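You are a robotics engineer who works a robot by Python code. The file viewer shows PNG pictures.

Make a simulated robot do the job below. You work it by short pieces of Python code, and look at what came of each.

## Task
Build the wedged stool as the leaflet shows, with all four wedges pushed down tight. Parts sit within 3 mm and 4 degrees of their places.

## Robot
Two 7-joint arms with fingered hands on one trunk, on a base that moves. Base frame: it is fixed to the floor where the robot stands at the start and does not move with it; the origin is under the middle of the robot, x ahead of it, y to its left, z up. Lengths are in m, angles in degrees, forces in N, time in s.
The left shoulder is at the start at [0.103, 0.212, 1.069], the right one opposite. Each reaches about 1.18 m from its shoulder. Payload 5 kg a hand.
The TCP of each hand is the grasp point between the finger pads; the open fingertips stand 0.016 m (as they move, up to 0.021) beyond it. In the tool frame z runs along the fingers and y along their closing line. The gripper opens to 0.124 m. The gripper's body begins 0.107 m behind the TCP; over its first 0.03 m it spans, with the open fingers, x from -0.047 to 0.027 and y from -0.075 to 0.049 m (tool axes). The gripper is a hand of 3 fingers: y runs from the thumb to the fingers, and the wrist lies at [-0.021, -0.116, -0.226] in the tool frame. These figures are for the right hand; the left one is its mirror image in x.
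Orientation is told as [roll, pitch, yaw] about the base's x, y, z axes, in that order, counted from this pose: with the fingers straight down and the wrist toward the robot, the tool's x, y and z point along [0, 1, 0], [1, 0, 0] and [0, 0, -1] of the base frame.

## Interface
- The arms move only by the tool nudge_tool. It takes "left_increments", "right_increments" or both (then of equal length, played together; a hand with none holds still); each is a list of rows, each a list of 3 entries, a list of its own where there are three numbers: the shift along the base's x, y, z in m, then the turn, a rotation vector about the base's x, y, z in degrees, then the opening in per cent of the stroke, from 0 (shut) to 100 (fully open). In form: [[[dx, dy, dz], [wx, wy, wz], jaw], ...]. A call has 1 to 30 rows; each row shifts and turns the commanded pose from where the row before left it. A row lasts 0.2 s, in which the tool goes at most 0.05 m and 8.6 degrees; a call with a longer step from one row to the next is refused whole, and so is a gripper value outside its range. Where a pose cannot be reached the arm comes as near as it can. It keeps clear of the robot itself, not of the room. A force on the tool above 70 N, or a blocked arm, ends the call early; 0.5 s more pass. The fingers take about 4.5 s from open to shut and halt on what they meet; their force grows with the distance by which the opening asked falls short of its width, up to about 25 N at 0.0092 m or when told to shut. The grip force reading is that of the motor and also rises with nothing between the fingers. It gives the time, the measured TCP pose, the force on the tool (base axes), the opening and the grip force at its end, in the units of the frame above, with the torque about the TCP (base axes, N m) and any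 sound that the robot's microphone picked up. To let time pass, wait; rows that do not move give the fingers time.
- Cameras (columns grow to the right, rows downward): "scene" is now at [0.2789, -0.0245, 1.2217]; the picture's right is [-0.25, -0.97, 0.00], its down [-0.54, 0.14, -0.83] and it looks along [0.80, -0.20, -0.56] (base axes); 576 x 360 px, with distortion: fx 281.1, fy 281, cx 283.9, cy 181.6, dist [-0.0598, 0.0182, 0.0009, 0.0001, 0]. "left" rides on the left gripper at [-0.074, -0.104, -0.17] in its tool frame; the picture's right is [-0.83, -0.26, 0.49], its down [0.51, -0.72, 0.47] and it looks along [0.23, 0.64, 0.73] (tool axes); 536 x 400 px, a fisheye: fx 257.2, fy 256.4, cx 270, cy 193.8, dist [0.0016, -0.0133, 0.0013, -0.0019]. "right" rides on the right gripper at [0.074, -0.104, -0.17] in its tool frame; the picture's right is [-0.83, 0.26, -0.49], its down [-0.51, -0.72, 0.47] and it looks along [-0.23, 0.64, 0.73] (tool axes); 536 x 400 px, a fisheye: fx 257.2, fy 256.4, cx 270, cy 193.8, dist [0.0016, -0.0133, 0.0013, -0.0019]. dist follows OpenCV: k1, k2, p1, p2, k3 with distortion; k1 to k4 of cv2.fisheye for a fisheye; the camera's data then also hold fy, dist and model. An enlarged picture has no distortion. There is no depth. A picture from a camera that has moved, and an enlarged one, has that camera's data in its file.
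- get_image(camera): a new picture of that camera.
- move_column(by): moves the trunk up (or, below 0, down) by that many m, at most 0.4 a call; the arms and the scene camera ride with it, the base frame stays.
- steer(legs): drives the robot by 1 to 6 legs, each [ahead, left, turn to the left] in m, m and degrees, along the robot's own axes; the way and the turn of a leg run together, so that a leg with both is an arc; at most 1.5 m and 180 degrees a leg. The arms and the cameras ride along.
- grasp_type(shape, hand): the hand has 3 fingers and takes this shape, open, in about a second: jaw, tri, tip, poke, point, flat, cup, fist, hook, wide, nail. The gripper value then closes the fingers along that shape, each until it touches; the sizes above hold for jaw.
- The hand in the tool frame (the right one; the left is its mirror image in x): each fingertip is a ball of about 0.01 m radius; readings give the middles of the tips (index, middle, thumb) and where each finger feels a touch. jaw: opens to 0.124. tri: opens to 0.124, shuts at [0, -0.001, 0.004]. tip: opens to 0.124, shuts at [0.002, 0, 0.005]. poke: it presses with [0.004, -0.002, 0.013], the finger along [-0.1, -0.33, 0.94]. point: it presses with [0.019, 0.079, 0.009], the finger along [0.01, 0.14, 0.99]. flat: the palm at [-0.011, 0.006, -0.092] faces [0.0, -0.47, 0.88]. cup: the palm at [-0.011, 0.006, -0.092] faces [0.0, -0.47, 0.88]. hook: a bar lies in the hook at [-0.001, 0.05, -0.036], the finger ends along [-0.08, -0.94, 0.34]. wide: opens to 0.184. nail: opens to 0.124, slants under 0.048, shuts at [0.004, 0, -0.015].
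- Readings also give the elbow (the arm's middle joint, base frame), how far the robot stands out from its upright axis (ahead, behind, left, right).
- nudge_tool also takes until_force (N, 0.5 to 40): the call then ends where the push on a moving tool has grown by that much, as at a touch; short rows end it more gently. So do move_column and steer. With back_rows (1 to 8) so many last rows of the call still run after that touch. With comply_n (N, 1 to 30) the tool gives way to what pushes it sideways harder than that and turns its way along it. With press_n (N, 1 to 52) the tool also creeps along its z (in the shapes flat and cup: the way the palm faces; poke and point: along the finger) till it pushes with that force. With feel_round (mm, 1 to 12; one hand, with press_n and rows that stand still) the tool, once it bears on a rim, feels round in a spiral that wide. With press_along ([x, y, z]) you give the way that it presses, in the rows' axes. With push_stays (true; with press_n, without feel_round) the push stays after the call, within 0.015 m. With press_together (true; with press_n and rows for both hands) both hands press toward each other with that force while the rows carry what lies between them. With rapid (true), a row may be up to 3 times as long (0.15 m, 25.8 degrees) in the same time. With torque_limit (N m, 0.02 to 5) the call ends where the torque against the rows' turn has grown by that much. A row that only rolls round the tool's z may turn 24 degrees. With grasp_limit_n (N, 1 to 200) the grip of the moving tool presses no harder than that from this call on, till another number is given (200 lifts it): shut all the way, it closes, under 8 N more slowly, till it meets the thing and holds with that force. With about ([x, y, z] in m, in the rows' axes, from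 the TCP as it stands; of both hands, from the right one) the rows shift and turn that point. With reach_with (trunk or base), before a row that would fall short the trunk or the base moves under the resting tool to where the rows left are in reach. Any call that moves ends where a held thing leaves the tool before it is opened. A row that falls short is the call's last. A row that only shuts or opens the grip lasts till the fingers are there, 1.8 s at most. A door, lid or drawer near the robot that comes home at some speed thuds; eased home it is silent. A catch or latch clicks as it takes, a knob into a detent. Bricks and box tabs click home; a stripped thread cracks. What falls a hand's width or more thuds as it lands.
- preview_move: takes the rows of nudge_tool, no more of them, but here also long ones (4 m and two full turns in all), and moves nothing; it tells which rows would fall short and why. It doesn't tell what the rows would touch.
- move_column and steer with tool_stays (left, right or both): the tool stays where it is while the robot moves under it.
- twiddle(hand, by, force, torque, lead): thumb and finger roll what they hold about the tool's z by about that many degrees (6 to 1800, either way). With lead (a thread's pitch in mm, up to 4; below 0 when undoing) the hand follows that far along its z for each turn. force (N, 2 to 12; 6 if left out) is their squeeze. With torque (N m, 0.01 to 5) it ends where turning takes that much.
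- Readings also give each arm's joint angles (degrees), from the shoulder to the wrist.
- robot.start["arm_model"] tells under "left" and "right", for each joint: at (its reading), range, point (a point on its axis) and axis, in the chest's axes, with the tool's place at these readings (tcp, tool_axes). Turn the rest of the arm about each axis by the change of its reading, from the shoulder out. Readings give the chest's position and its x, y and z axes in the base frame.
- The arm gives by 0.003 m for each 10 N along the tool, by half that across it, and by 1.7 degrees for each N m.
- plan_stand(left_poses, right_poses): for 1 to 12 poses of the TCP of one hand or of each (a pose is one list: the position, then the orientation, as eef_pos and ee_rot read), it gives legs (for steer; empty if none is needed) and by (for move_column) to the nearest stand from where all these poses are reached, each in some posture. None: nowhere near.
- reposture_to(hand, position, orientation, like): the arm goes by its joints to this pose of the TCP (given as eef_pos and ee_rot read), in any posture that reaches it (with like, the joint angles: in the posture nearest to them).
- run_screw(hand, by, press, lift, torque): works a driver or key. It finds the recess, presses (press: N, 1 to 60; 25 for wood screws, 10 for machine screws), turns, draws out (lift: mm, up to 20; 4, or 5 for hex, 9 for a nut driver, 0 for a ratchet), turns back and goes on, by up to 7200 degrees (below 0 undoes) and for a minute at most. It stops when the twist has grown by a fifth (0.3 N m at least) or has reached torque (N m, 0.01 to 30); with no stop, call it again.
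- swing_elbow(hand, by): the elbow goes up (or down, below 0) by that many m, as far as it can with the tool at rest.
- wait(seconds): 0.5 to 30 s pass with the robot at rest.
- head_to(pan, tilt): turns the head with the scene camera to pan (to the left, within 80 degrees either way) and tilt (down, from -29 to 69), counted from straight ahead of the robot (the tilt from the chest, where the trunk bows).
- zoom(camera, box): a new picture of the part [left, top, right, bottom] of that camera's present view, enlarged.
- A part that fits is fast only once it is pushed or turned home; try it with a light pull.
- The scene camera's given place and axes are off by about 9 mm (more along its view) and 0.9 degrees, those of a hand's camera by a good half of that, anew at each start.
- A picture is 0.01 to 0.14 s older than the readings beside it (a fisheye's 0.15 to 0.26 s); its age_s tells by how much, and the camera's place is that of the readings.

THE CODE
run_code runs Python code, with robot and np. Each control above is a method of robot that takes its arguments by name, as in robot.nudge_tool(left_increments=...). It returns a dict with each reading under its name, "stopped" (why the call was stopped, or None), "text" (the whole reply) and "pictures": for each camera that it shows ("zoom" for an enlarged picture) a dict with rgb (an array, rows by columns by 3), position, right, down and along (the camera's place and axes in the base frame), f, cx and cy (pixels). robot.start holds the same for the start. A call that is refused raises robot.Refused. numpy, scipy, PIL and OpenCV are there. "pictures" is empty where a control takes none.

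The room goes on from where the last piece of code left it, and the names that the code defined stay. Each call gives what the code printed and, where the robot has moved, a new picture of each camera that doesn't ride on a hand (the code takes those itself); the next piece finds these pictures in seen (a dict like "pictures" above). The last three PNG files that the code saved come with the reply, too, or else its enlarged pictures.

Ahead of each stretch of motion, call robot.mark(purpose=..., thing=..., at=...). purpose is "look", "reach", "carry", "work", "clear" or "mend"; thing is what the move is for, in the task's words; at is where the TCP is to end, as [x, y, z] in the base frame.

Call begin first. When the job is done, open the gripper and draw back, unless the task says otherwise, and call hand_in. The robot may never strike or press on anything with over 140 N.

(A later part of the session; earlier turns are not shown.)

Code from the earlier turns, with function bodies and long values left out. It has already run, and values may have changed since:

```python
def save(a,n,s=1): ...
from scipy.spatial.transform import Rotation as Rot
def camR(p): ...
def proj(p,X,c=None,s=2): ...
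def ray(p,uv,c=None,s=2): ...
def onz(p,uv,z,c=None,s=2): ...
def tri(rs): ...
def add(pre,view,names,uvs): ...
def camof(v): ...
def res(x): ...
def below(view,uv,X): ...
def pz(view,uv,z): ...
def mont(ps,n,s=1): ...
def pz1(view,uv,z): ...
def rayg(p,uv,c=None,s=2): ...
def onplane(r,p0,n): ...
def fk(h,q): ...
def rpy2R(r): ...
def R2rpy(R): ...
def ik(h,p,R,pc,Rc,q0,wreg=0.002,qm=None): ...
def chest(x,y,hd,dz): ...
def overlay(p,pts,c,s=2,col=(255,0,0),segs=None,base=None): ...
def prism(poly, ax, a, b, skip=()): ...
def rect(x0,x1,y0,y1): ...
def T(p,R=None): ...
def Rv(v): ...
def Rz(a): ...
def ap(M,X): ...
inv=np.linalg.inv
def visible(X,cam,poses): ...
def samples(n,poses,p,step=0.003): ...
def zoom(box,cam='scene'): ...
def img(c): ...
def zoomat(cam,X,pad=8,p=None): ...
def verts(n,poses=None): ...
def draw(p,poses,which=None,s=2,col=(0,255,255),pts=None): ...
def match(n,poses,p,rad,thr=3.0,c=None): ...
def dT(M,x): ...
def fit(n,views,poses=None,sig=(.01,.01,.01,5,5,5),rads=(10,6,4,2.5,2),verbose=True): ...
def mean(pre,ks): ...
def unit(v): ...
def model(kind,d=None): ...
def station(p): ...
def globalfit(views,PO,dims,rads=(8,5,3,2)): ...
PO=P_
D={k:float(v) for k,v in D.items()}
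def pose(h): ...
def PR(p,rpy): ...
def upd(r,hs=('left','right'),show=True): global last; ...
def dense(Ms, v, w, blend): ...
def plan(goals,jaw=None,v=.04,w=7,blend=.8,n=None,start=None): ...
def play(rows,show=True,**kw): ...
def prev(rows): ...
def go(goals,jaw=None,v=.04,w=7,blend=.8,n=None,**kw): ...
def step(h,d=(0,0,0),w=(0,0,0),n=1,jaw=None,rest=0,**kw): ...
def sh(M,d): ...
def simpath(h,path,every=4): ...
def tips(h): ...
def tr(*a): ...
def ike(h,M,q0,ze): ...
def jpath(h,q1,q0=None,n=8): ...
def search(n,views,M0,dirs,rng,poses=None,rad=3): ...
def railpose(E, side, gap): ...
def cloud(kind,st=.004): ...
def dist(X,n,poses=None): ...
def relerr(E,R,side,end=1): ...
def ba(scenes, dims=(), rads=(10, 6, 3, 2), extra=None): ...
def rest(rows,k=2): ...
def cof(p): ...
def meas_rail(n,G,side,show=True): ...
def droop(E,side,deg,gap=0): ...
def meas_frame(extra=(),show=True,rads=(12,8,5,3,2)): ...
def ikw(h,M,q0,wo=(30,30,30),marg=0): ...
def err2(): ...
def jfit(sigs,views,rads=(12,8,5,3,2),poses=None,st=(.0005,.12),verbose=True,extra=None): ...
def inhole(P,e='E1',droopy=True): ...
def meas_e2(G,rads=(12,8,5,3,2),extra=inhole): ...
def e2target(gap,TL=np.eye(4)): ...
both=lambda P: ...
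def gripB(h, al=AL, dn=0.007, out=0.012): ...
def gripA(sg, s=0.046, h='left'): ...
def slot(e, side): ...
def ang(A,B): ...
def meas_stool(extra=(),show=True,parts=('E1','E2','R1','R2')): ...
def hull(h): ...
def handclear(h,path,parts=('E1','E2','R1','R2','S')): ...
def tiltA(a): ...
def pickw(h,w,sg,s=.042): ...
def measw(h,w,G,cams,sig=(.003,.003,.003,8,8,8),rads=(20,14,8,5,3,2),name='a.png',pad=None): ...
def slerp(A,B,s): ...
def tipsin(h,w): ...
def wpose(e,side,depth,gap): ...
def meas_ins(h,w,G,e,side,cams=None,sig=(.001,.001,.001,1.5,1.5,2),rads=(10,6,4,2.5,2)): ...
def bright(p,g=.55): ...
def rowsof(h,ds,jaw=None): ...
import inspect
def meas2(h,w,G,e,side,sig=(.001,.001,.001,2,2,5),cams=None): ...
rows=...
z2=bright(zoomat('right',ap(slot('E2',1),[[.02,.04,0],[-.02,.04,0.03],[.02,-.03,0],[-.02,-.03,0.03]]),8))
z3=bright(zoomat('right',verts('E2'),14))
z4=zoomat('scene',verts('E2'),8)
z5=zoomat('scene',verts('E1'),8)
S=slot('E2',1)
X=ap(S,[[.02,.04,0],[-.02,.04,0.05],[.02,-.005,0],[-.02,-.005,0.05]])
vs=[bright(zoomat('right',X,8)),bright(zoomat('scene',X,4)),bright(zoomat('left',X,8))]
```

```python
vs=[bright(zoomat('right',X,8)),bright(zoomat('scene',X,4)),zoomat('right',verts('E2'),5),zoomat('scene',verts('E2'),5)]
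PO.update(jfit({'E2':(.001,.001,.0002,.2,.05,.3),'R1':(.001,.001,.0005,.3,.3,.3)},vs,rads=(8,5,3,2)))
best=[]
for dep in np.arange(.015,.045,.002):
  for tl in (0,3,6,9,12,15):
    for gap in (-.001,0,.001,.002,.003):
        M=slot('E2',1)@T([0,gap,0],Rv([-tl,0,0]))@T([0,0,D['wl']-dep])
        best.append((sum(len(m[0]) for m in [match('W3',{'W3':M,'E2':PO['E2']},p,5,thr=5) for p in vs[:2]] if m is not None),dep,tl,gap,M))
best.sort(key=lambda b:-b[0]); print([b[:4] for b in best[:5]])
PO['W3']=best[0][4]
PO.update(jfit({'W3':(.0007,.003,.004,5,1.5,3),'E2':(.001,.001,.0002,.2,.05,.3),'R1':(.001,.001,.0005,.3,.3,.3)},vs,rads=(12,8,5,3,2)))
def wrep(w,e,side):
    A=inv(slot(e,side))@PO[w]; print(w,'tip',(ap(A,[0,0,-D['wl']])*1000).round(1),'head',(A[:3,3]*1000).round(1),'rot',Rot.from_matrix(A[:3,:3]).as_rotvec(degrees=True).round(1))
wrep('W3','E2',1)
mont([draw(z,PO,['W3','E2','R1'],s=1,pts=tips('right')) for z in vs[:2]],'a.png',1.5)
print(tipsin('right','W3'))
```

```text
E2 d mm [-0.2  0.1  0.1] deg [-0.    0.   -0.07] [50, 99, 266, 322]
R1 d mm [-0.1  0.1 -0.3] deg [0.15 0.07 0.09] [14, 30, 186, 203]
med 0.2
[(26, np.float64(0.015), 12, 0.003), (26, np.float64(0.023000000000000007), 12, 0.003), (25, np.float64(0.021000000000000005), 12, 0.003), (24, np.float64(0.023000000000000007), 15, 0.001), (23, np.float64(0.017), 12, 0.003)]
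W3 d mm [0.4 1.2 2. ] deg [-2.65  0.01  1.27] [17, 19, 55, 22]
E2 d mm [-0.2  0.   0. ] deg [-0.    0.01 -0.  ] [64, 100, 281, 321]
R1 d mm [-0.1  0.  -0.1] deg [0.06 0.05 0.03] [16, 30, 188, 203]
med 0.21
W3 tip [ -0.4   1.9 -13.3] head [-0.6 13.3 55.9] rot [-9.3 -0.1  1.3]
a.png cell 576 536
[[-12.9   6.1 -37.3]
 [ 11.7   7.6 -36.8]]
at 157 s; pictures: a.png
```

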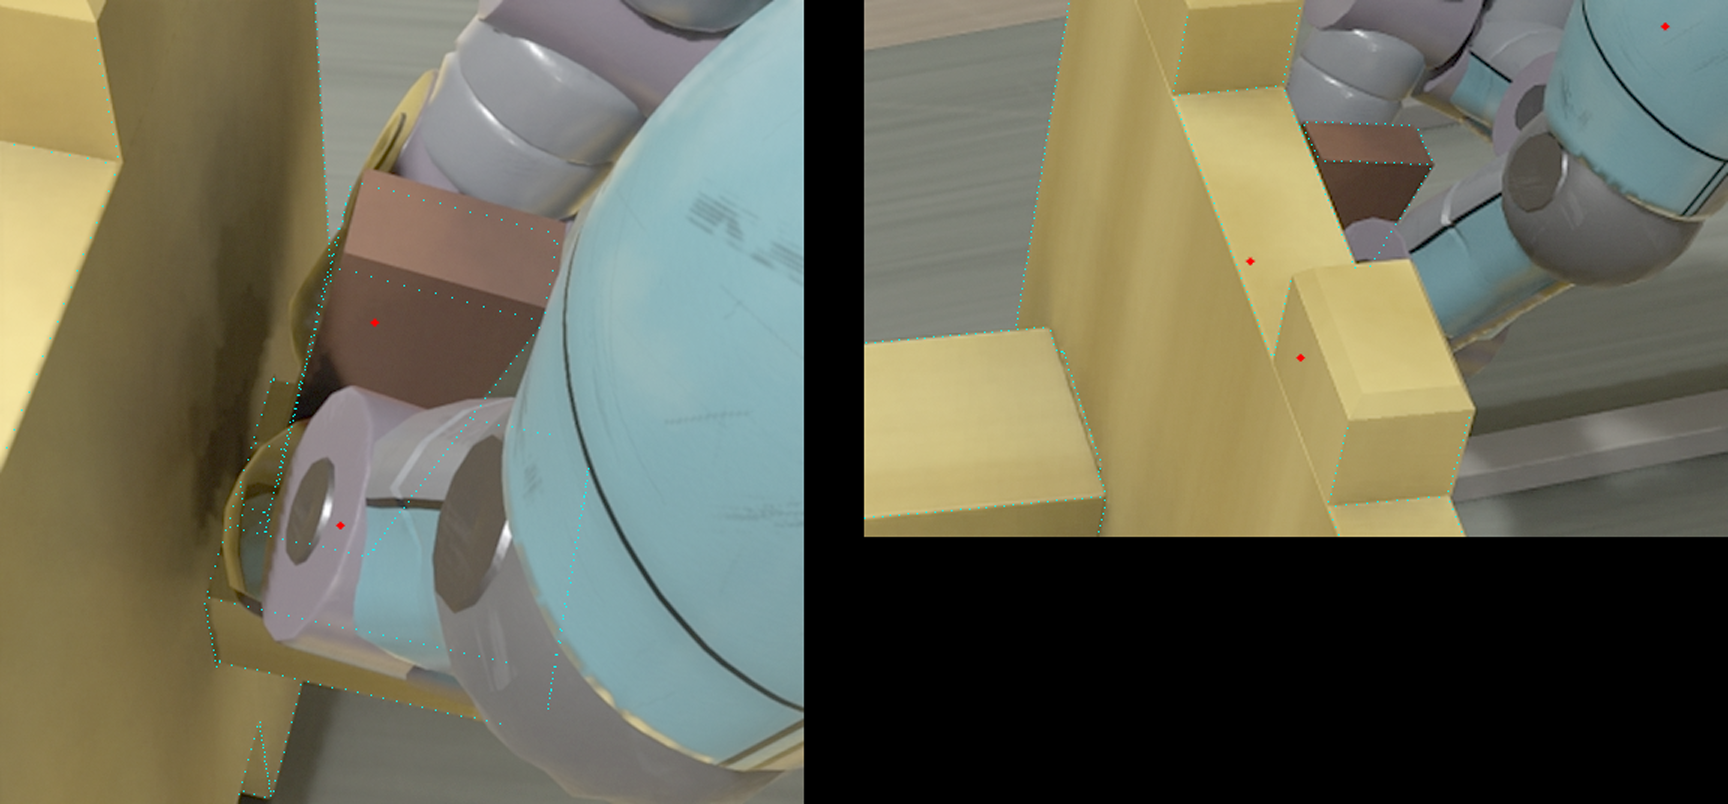

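```python
from scipy.optimize import least_squares
def ptfit(w,obs,sig,M0=None):
    M0=PO[w] if M0 is None else M0; sg=np.r_[sig[:3],np.radians(sig[3:])]
    def f(x):
        M=dT(M0,x*sg); return np.r_[np.concatenate([(proj(p,ap(M,np.array([X])),cof(p),1)[0]-np.array(uv)) for p,X,uv in obs]),x]
    r=least_squares(f,np.zeros(6)); print('res',r.fun.round(1)); return dT(M0,r.x*sg)
t2=D['wt']/2
obs=[(vs[0],[-t2,0,0],np.array([366,170])/1.5),(vs[0],[t2,0,0],np.array([345,252])/1.5),(vs[1],[-t2,.0201,0],np.array([1418-864,126])/1.5),(vs[1],[t2,.0201,0],np.array([1434-864,163])/1.5)]
PO['W3']=ptfit('W3',obs,(.002,.003,.004,5,1.5,3))
PO.update(jfit({'W3':(.001,.002,.002,4,1.5,3),'E2':(.001,.001,.0002,.2,.05,.3),'R1':(.001,.001,.0005,.3,.3,.3)},vs,rads=(8,5,3,2)))
wrep('W3','E2',1)
mont([draw(z,PO,['W3','E2','R1'],s=1,pts=tips('right')) for z in vs[:2]],'a.png',1.5)
print(tipsin('right','W3')); print(ap(inv(slot('E2',1)),tips('right'))*1000)
```

```text
res [ 0.7 -0.4 -0.6  0.5 -0.7 -0.5  0.6  0.2  0.7 -0.4  0.1  0.8  0.7 -0.1]
W3 d mm [ 1.   0.5 -1.3] deg [-2.77 -0.04 -0.23] [33, 17, 52, 22]
E2 d mm [-0.1 -0.   0. ] deg [-0.    0.01  0.01] [64, 100, 283, 321]
R1 d mm [-0.1 -0.   0.1] deg [-0.03  0.05 -0.02] [16, 30, 188, 203]
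med 0.23
W3 tip [ -1.6   0.8 -14.1] head [-3.  14.  54.8] rot [-10.8  -1.    0.6]
a.png cell 576 536
[[-11.2   5.9 -36.1]
 [ 13.3   7.8 -35.9]]
[[-13.5487  12.896   18.0385]
 [  0.6682  67.5702  75.0338]
 [ 10.9625  15.0622  18.2562]]
at 157 s; pictures: a.png
```

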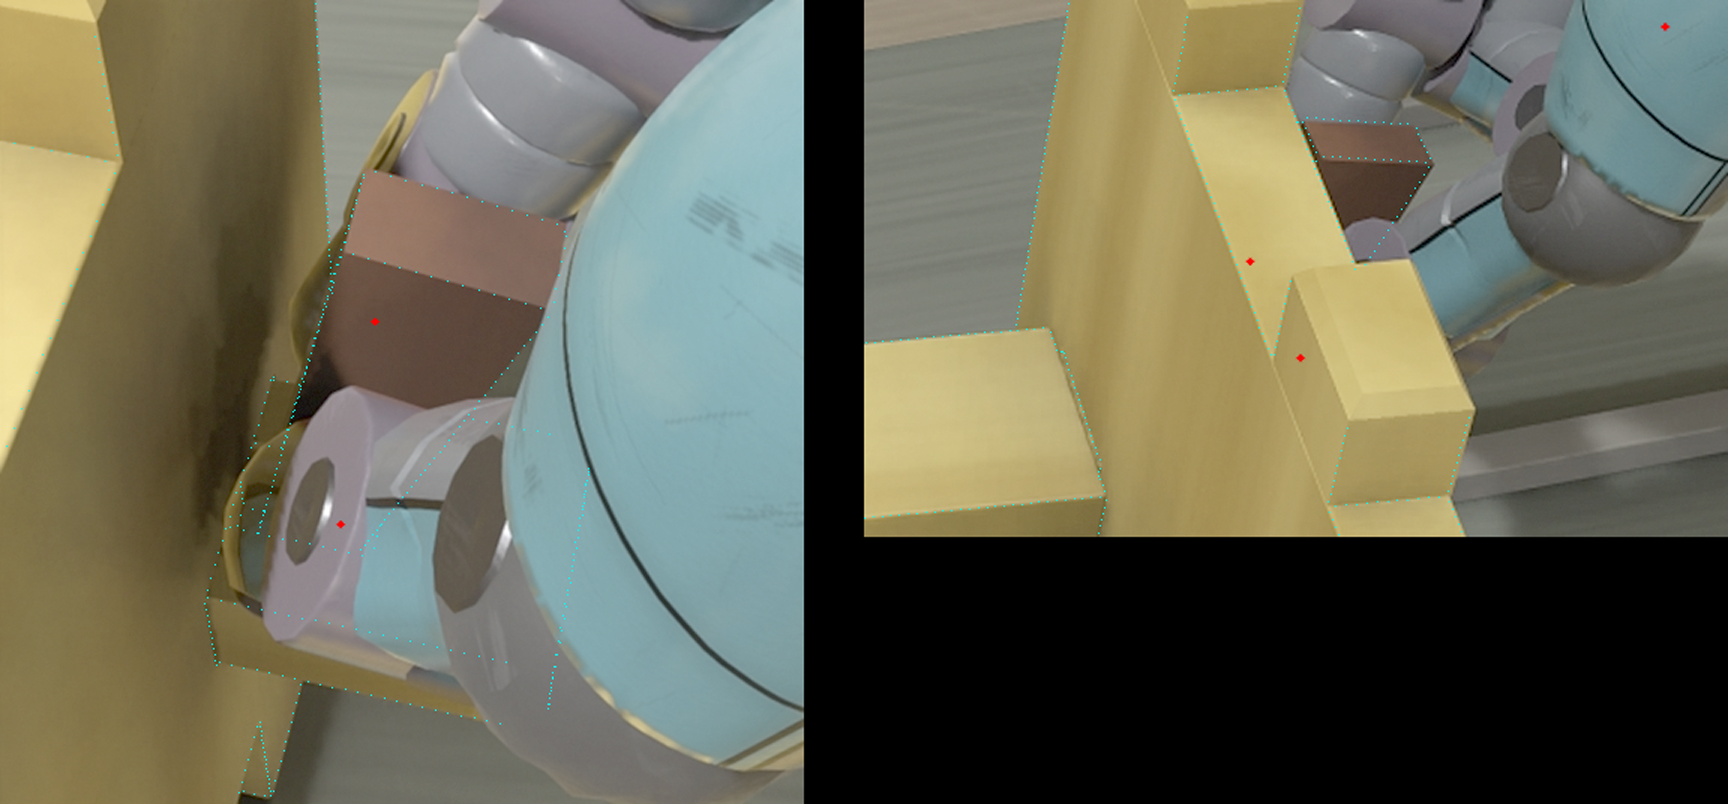

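```python
def ex(P):
    A=inv(P['E2']@T([D['hx'],-D['t']/2,D['hz']+.009],Rz(180)))@P['W3']; return np.array([(ap(A,[0,0,-D['wl']])[2]+.018)/.0005])
PO.update(jfit({'W3':(.002,.002,.003,4,2.5,3),'E2':(.001,.001,.0002,.2,.05,.3),'R1':(.001,.001,.0005,.3,.3,.3)},vs,rads=(8,5,3,2),extra=ex))
wrep('W3','E2',1); print(tipsin('right','W3'))
print('slot outer',ap(inv(slot('E2',1))@PO['R1'],[0,-D['rl']-D['s1'],.0087])*1000)
save(np.hstack([draw(vs[0],PO,['W3','E2','R1'],s=1)]),'b.png',1.5)
```

```text
W3 d mm [ 2.1  1.3 -3. ] deg [-1.91 -0.95  1.1 ] [24, 11, 58, 11]
E2 d mm [-0.1 -0.   0. ] deg [-0.01 -0.   -0.01] [63, 99, 282, 322]
R1 d mm [ 0.  -0.  -0.1] deg [0.06 0.   0.04] [16, 29, 187, 203]
med 0.21
W3 tip [ -4.7   1.7 -17.5] head [-5.1 12.6 51.8] rot [-8.9 -0.2  1.8]
[[ -8.5   5.8 -33.3]
 [ 16.    7.1 -32.8]]
slot outer [-0.7284 16.5415 -1.3625]
at 157 s; pictures: b.png
```

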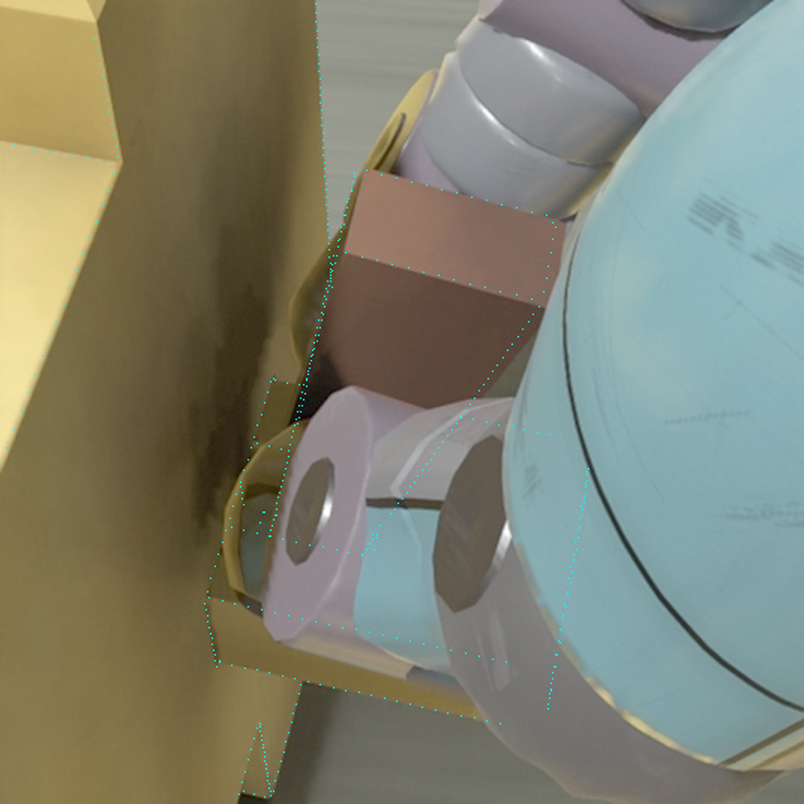

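```python
tm=tips('right')[[0,2]].mean(0)
def ex(P): return np.array([ap(inv(P['W3']),tm)[0]/.0003])
PO['W3']=ptfit('W3',obs,(.001,.003,.004,5,1.5,3),slot('E2',1)@T([-.001,-.001,-.0135],Rv([-12.5,-1,0]))@T([0,0,D['wl']]))
PO.update(jfit({'W3':(.002,.002,.003,6,2.5,3),'E2':(.001,.001,.0002,.2,.05,.3),'R1':(.001,.001,.0005,.3,.3,.3)},vs,rads=(6,4,3,2),extra=ex))
wrep('W3','E2',1); print(tipsin('right','W3'))
z=bright(zoomat('right',ap(PO['W3'],[[0,0,0],[0,.02,0],[0,0,-.04],[0,.02,-.04]]),12),.45); z['dc']=vs[0]['dc']
mont([draw(z,PO,['W3'],s=1),draw(vs[1],PO,['W3'],s=1)],'a.png',1.6)
```

```text
res [ 0.7 -0.2 -0.6  0.3 -0.8 -0.3  0.5  0.1 -0.1 -0.1  0.3  0.2  0.4  0.3]
W3 d mm [ 0.7  0.5 -0.9] deg [0.37 0.64 2.09] [15, 11, 61, 23]
E2 d mm [0. 0. 0.] deg [0.   0.01 0.01] [62, 100, 280, 321]
R1 d mm [-0.   0.   0.1] deg [-0.04  0.02 -0.03] [11, 29, 183, 203]
med 0.22
W3 tip [  0.7  -2.9 -12.8] head [-2.8 14.  55.2] rot [-14.   -2.5   2.8]
[[-12.3   8.4 -35.8]
 [ 12.3   9.4 -36.2]]
a.png cell 576 536
at 157 s; pictures: a.png
```

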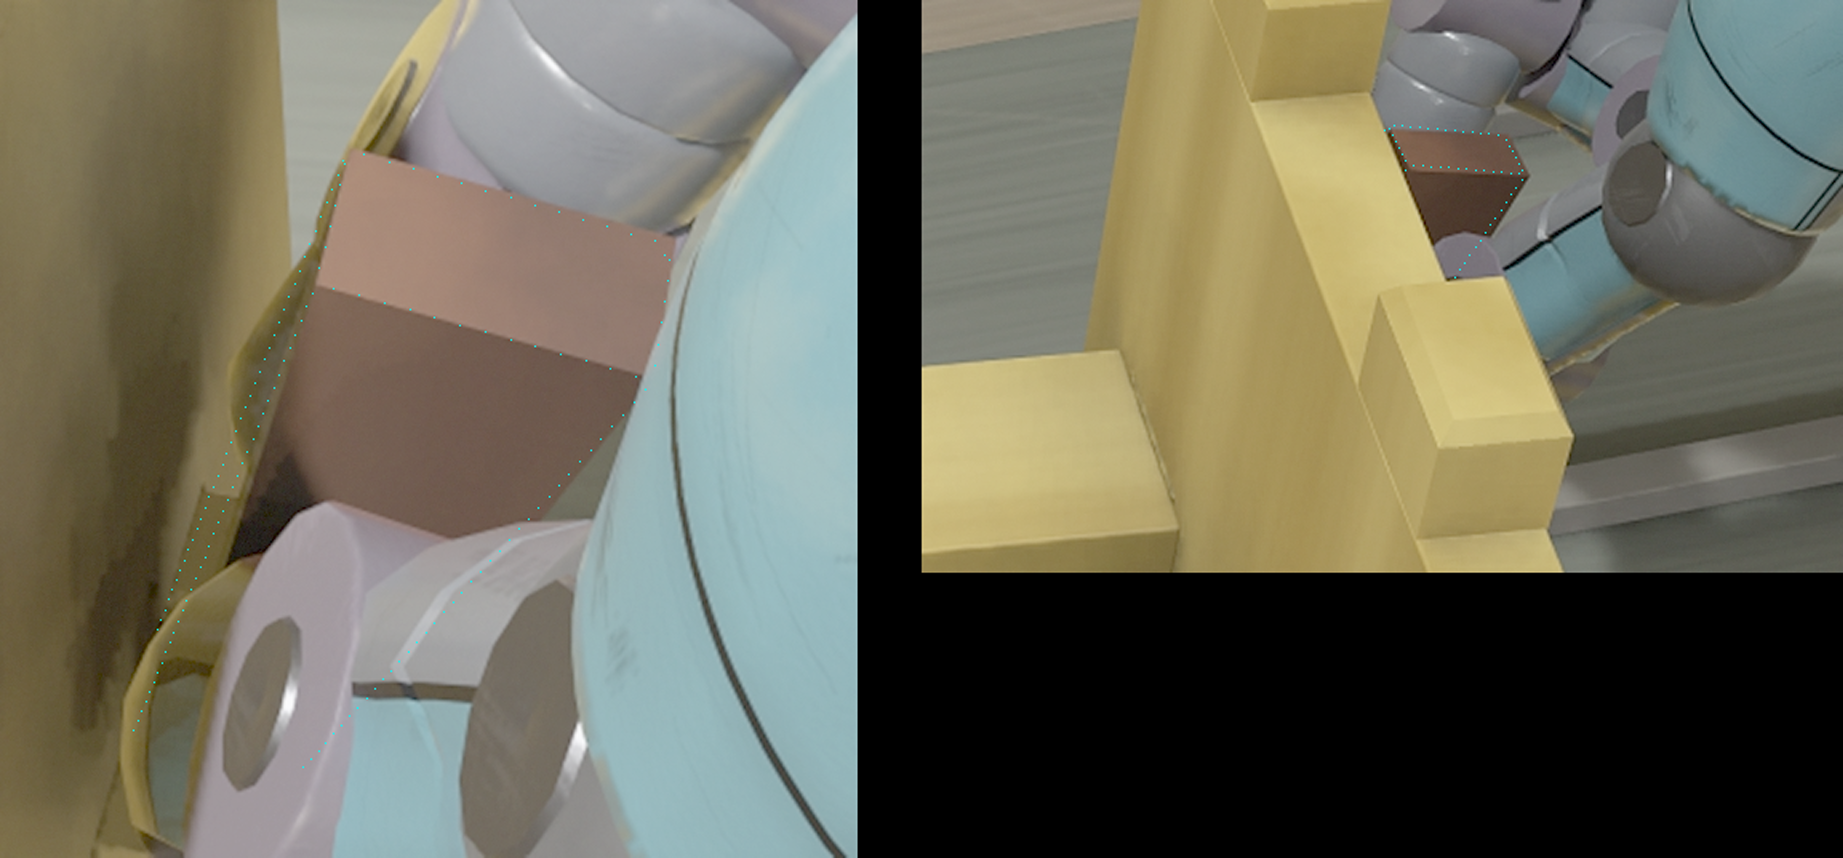

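```python
def lfit(w,obs,lines,sig,M0=None,extra=None):
    M0=PO[w] if M0 is None else M0; sg=np.r_[sig[:3],np.radians(sig[3:])]
    def f(x):
        M=dT(M0,x*sg); o=[(proj(p,ap(M,np.array([X])),cof(p),1)[0]-np.array(uv)) for p,X,uv in obs]
        for p,A,B,uv in lines:
            a,b=proj(p,ap(M,np.array([A,B])),cof(p),1); d=unit(b-a); q=np.array(uv)-a; o.append([d[0]*q[1]-d[1]*q[0]])
        if extra: o.append(extra({w:M}))
        return np.r_[np.concatenate(o),x]
    r=least_squares(f,np.zeros(6)); print('res',r.fun.round(1)); return dT(M0,r.x*sg)
k=1/1.6
ob=[(z,[-t2,0,0],np.array([351,150])*k),(z,[t2,0,0],np.array([319,286])*k)]+obs[2:]
ln=[(z,[t2,0,0],[t2,0,-.07],np.array([232,555])*k),(z,[t2,.0201,0],[t2,.0101,-.07],np.array([546,520])*k),(z,[t2,0,0],[t2,.02,0],np.array([638,375])*k),(z,[-t2,0,0],[-t2,.02,0],np.array([674,238])*k),
    (vs[1],[t2,.0201,0],[t2,.0101,-.07],np.array([1492-921.6,236])*k)]
PO['W3']=lfit('W3',ob,ln,(.002,.003,.004,8,3,3),extra=ex)
wrep('W3','E2',1); print(tipsin('right','W3'))
mont([draw(z,PO,['W3'],s=1),draw(vs[1],PO,['W3'],s=1)],'a.png',1.6)
```

```text
res [ 1.1  1.  -0.3 -0.2 -1.5 -2.4  0.5 -2.1 -0.   0.1  0.3 -1.9 -2.1  0.3 -0.2 -0.1  0.1 -0.3 -0.3 -0.3]
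W3 tip [ -0.1   0.5 -13.2] head [-2.4 14.3 55.5] rot [-11.4  -1.7   1.8]
[[-12.2   6.3 -36.7]
 [ 12.4   7.7 -36.8]]
a.png cell 576 536
at 157 s; pictures: a.png
```

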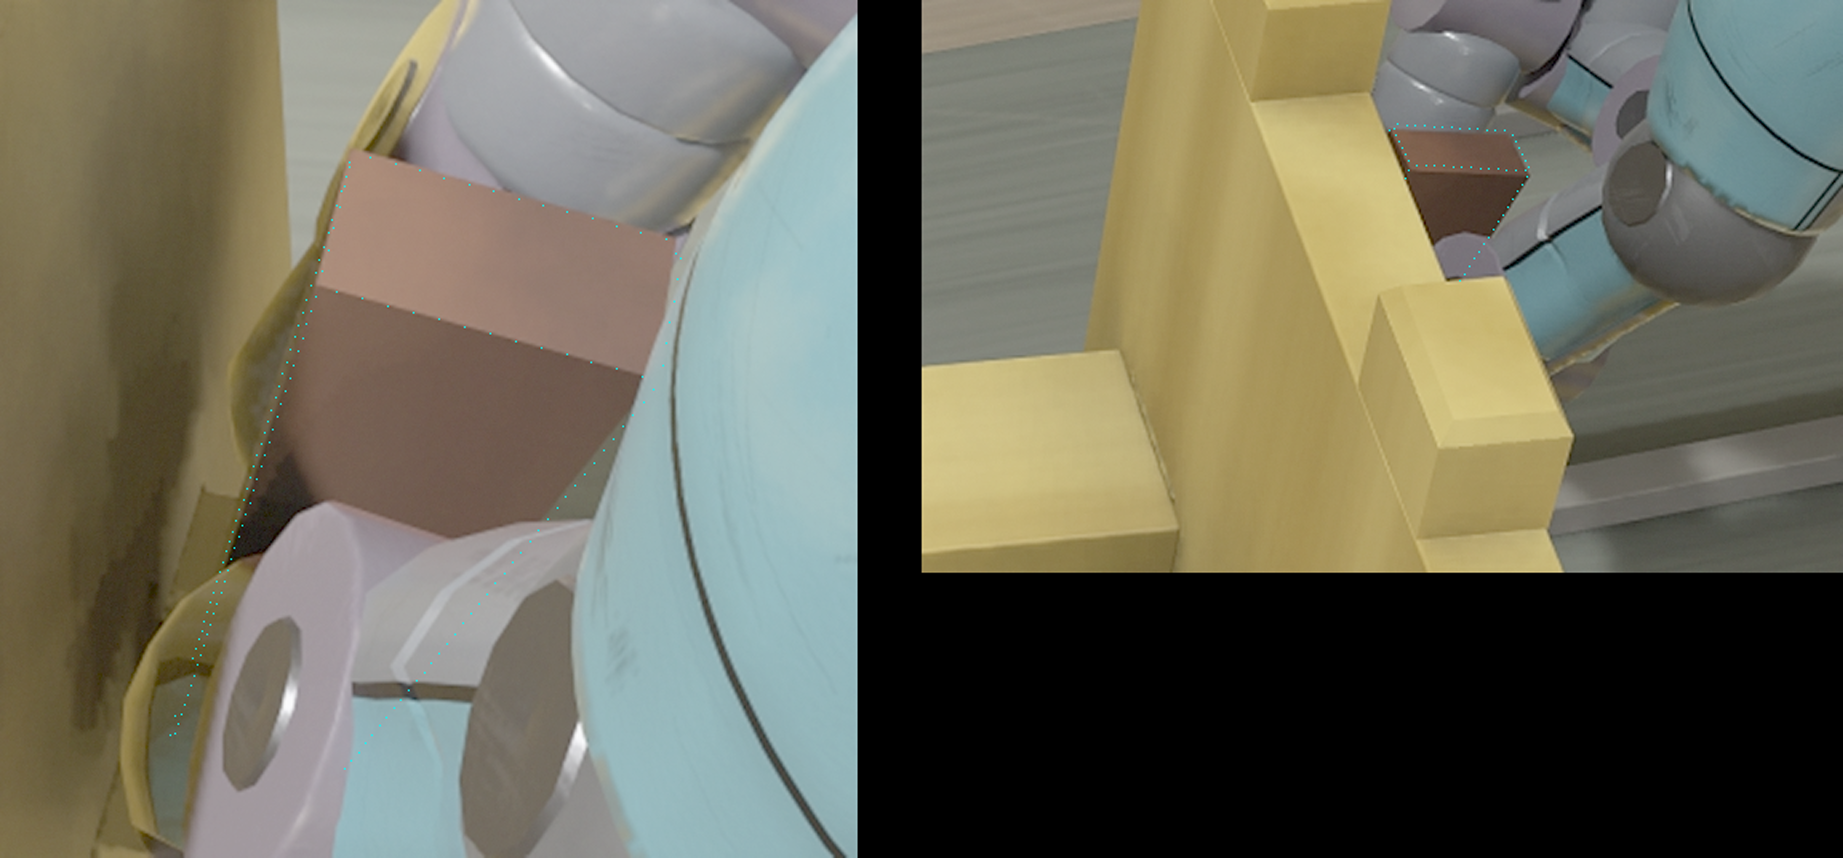

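```python
GB=inv(pose('right'))@PO['W3']
def wtip(e,side,x,gap,dep,tl): return slot(e,side)@T([x,gap,-dep],Rv([-tl,0,0]))@T([0,0,D['wl']])
H1=wtip('E2',1,-.0007,.002,.0135,4.5)@inv(GB); H2=wtip('E2',1,-.0007,.002,.019,4.5)@inv(GB)
print(H1[:3,3],R2rpy(H1[:3,:3]))
robot.mark(purpose='mend',thing='wedge',at=[float(x) for x in H2[:3,3]])
rows,path=plan({'right':[H1,H2]},v=.003,w=2.5,blend=.3)
r=play(rest(rows,2),until_force=4)
PO['W3']=pose('right')@GB; wrep('W3','E2',1)
vs=[bright(zoomat('right',X,8)),bright(zoomat('scene',X,4))]
mont([draw(z,PO,['W3','E2','R1'],s=1,pts=tips('right')) for z in vs[:2]],'a.png',1.5)
```

```text
[ 0.8913 -0.436   0.9806] [24.4085 -1.5905 -5.0803]
time_s: 159.2 | right_eef_pos: [0.8913, -0.4365, 0.9734] | right_ee_rot: [24.4, -1.7, -5.1] | right_contact_force: [1.0, 0.0, 0.5] | right_mean force: [0.23, 0.22, 0.47] | right_moment: [0.02, 0.0, 0.02] | right_finger_gap: 0.004 | right_gripper_force: 14.9 | right_fingertips: [[0.0041, 0.0113, 0.0048], [-0.0132, -0.0013, -0.0716], [0.0018, -0.0134, 0.004]] | right_touch: [[0.0041, 0.0041, 0.0057], -, [0.003, -0.0055, 0.0045]] | right_joint angles: [90.3, 75.3, -93.5, 116.9, -133.9, 37.7, -98.7] | right_elbow: [0.4564, -0.8384, 1.2918] | right joints allow a turn about the tool's z of: [310.0, -20.0]
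W3 tip [ -0.8   2.5 -20.7] head [-0.7  8.  49.2] rot [-4.5  0.1 -0. ]
a.png cell 576 536
at 159 s; pictures: scene, a.png
```

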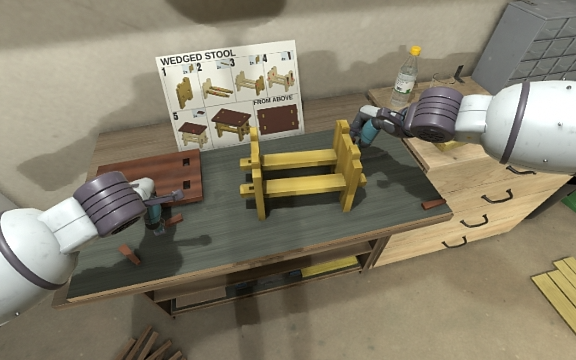

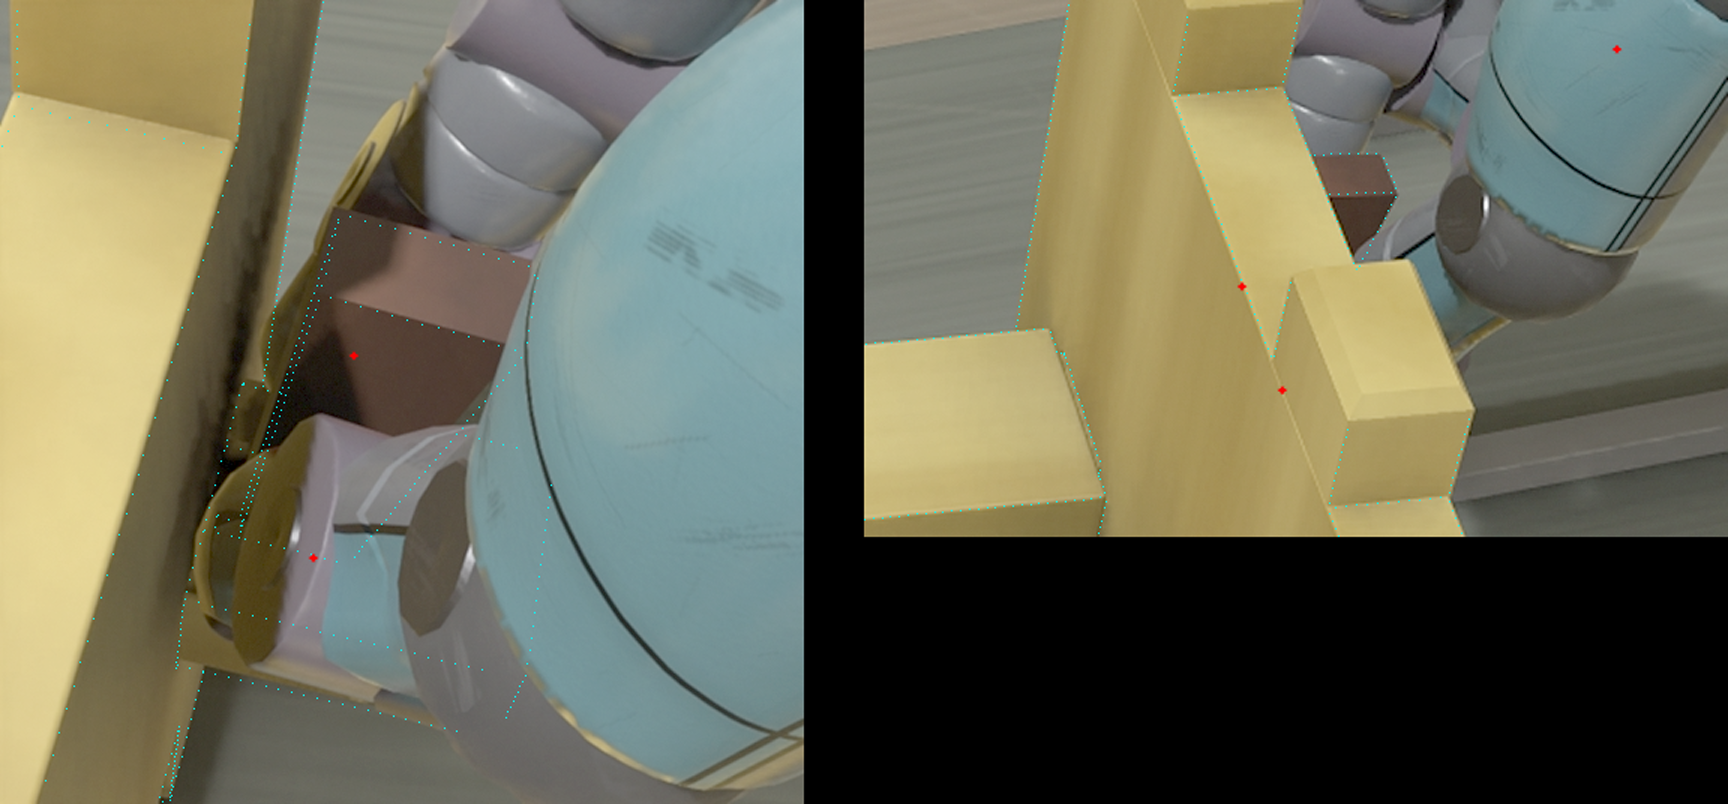

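```python
robot.mark(purpose='work',thing='wedge',at=[.8913,-.4375,1.005])
rows={'right':[[[0,0,0],[0,0,0],13.]]+[[[0,-.0003,d],[0,0,0],13.] for d in (.006,.01,.01,.006)]}
r=play(rest(rows,2))
vs=[bright(zoomat('right',X,8)),bright(zoomat('scene',X,4))]
PO['W3']=wtip('E2',1,-.0007,0,.043,0)
mont([draw(z,PO,['W3','E2','R1'],s=1,pts=tips('right')) for z in vs[:2]],'a.png',1.5)
```

```text
time_s: 161.6 | right_eef_pos: [0.8915, -0.435, 1.0082] | right_ee_rot: [24.3, -1.7, -5.1] | right_contact_force: [-0.6, 0.5, -0.3] | right_mean force: [-0.02, -0.21, 0.2] | right_moment: [-0.03, -0.01, 0.01] | right_finger_gap: 0.0157 | right_gripper_force: 0.1 | right_fingertips: [[0.003, 0.0181, 0.0052], [-0.0126, -0.0041, -0.0574], [0.0002, -0.0191, 0.0036]] | right_joint angles: [92.5, 76.2, -91.9, 118.1, -129.4, 40.3, -101.6] | right_elbow: [0.4544, -0.8423, 1.2992] | right joints allow a turn about the tool's z of: [310.0, -20.0]
a.png cell 576 536
at 162 s; pictures: scene, a.png
```

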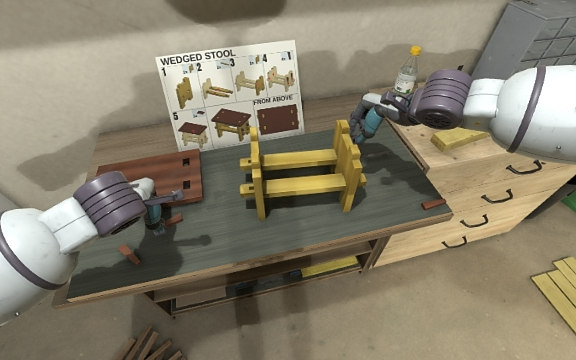

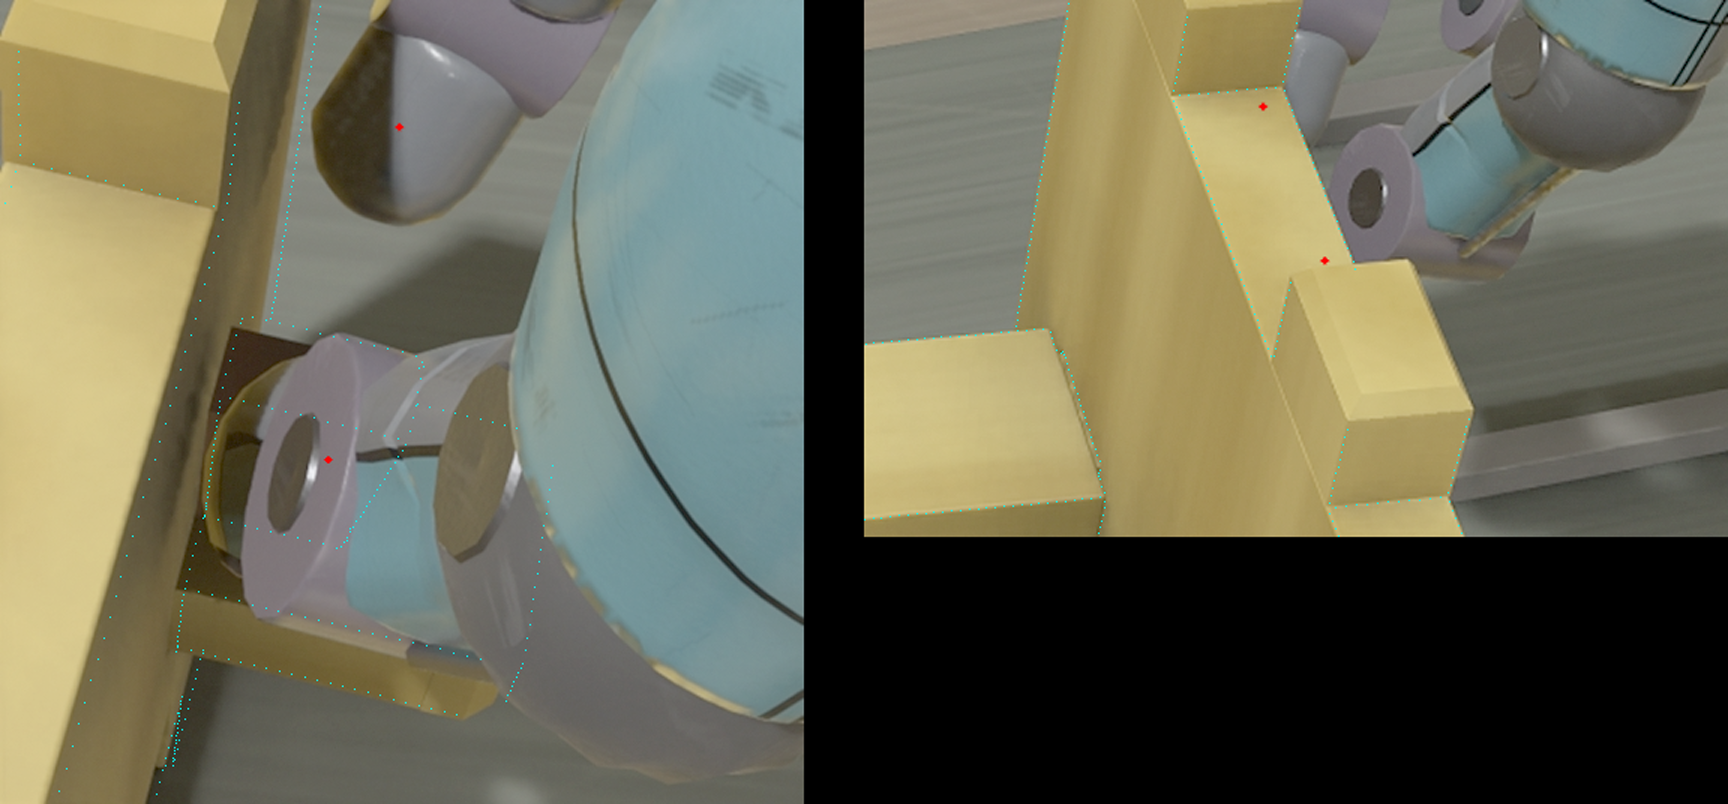

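```python
def measdeep(h,w,e,side,dep=.044,show=True,cams=None):
    rn='R1' if side>0 else 'R2'; X=ap(slot(e,side),[[.02,.04,0],[-.02,.04,0.04],[.02,-.005,-.05],[-.02,-.005,0.04]])
    vs=[bright(zoomat(c,X,8 if c!='scene' else 4)) for c in (cams or [h,'scene'])]+[zoomat(h,verts(e),5),zoomat('scene',verts(e),5)]
    PO.update(jfit({e:(.002,.002,.0002,.3,.05,.5),rn:(.002,.002,.0005,.3,.3,.5)},vs,rads=(14,8,5,3,2),st=(.001,.15)))
    PO[w]=wtip(e,side,0,0,dep,0)
    PO.update(jfit({w:(.0005,.0003,.004,.3,1,2),e:(.001,.001,.0002,.3,.05,.3),rn:(.001,.001,.0005,.3,.3,.3)},vs,rads=(14,8,5,3,2),st=(.001,.15)))
    wrep(w,e,side); print('cam corr',(vs[0]['dc'][:3]*1000).round(1),np.degrees(vs[0]['dc'][3:]).round(2),'tips in slot frame',(ap(inv(slot(e,side)),tips(h)[[0,2]])*1000).round(1))
    print('slot outer',ap(inv(slot(e,side))@PO[rn],[0,(1 if e=='E1' else -1)*(D['rl']+D['s1']),.0087])*1000)
    if show: mont([draw(z,PO,[w,e,rn],s=1,pts=tips(h)) for z in vs[:2]],'a.png',1.5)
    return vs
vs=measdeep('right','W3','E2',1)
```

```text
E2 d mm [-0.   0.5 -0. ] deg [ 0.03 -0.01  0.06] [79, 149, 279, 322]
R1 d mm [-0.2  0.4  0. ] deg [0.04 0.05 0.05] [16, 70, 190, 206]
med 0.18
W3 d mm [-0.  -0.  -0.2] deg [ 0.02  0.02 -0.19] [10, 12]
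E2 d mm [ 0.   0.2 -0. ] deg [ 0.01 -0.    0.01] [79, 149, 279, 322]
R1 d mm [-0.   0.1  0. ] deg [0.02 0.03 0.02] [16, 70, 190, 206]
med 0.18
W3 tip [  0.    0.2 -44.2] head [-0.   0.2 25.9] rot [-0.  -0.  -0.2]
cam corr [ 0.3 -0.1  0. ] [ 0.    0.05 -0.01] tips in slot frame [[-20.1  12.7  47.1]
 [ 17.3  13.1  46.3]]
slot outer [-0.473  16.6276 -1.295 ]
a.png cell 576 536
at 162 s; pictures: a.png
```

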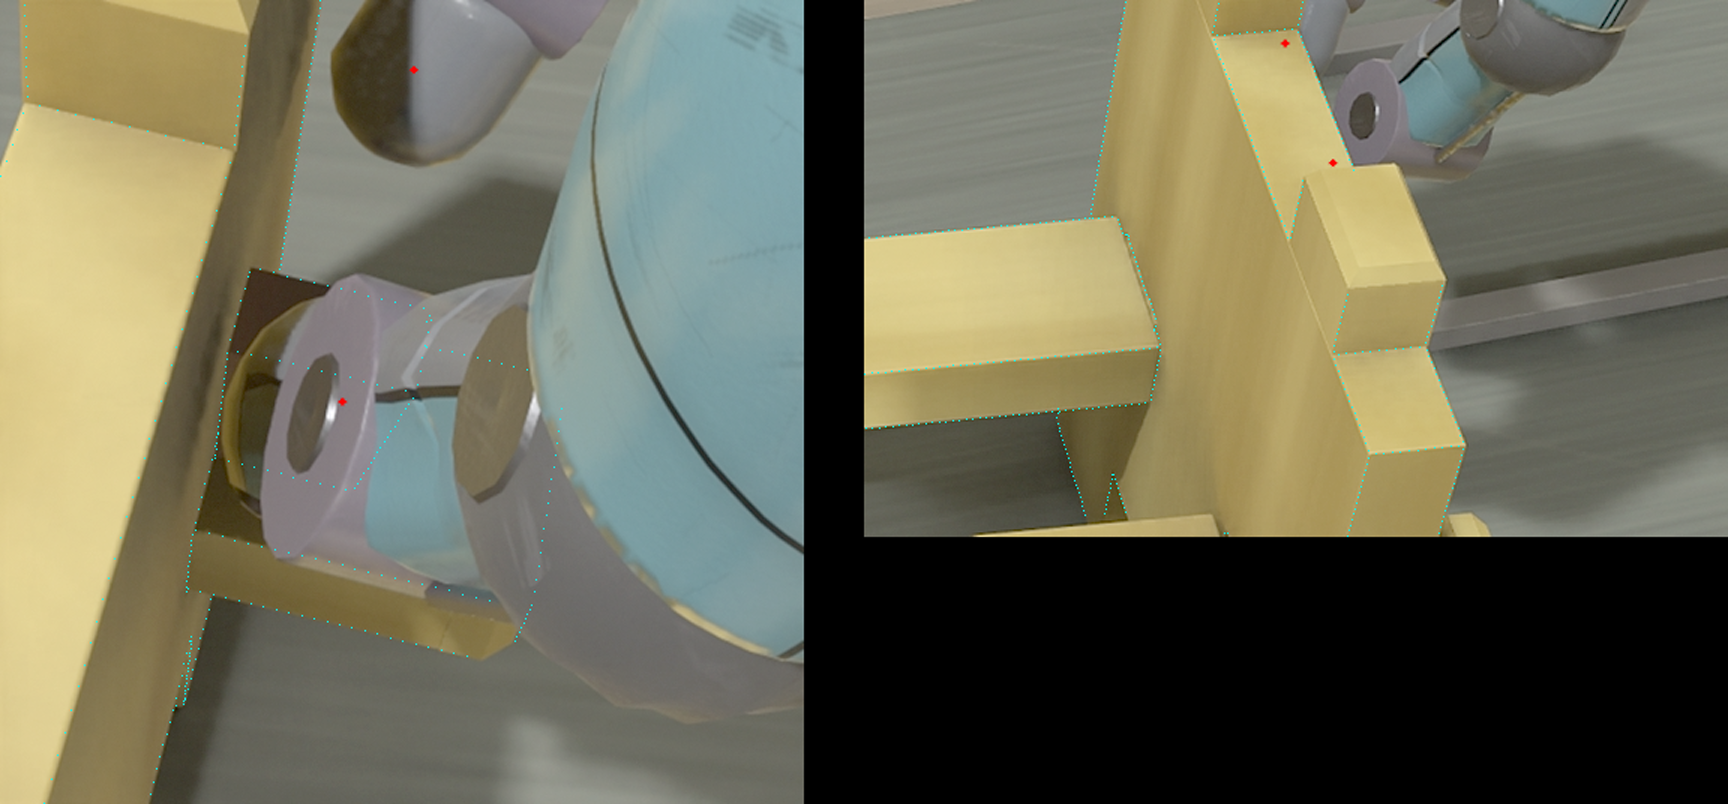

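```python
robot.mark(purpose='work',thing='wedge',at=[.8903,-.434,.992])
r=play({'right':[[[-.0006,.0004,-.002],[0,0,0],0.],[[-.0006,.0004,-.003],[0,0,0],0.],[[0,0,-.003],[0,0,0],0.],[[0,0,-.002],[0,0,0],0.]]},grasp_limit_n=200)
r=step('right',n=7,press_n=28,press_along=[0,.12,-1])
vs=[bright(zoomat('right',X,8)),bright(zoomat('scene',verts('E2'),4)),bright(zoomat('scene',verts('E1'),4)),zoomat('right',verts('E2'),4)]
mont([draw(z,PO,['W3','E2','R1','E1','R2'],s=1,pts=tips('right')) for z in vs],'a.png',1.5)
print((ap(inv(slot('E2',1)),tips('right')[[0,2]])*1000).round(1))
```

```text
time_s: 162.9 | right_eef_pos: [0.8908, -0.4363, 0.9976] | right_ee_rot: [24.5, -1.6, -5.2] | right_contact_force: [0.1, 0.1, -0.1] | right_moment: [-0.01, 0.0, 0.02] | right_finger_gap: 0.0 | right_gripper_force: 2.9 | right_fingertips: [[0.0039, 0.0074, 0.0049], [-0.0133, -0.0061, -0.0602], [-0.0007, -0.0078, 0.0031]] | right_joint angles: [91.5, 76.1, -92.0, 118.0, -130.9, 39.6, -100.7] | right_elbow: [0.4529, -0.84, 1.2945] | right joints allow a turn about the tool's z of: [310.0, -20.0]
time_s: 164.8 | right_eef_pos: [0.8904, -0.4348, 0.9909] | right_ee_rot: [24.8, -2.4, -5.1] | right_contact_force: [-3.9, -1.9, 28.0] | right_mean force: [-2.25, -1.04, 20.45] | right_moment: [0.13, -0.05, 0.02] | right_finger_gap: 0.0 | right_gripper_force: 5.7 | right_fingertips: [[0.0039, 0.0052, 0.0054], [-0.0127, -0.0042, -0.0665], [-0.0015, -0.0101, 0.0043]] | right_touch: [[0.001, 0.0022, 0.0101], -, -] | right_joint angles: [90.2, 75.8, -91.8, 117.5, -132.7, 38.3, -99.6] | right_elbow: [0.4542, -0.8398, 1.2944] | right joints allow a turn about the tool's z of: [310.0, -20.0]
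a.png cell 576 536
[[-6.2 10.6 29.7]
 [ 9.4 14.8 27.8]]
at 165 s; pictures: scene, a.png
```

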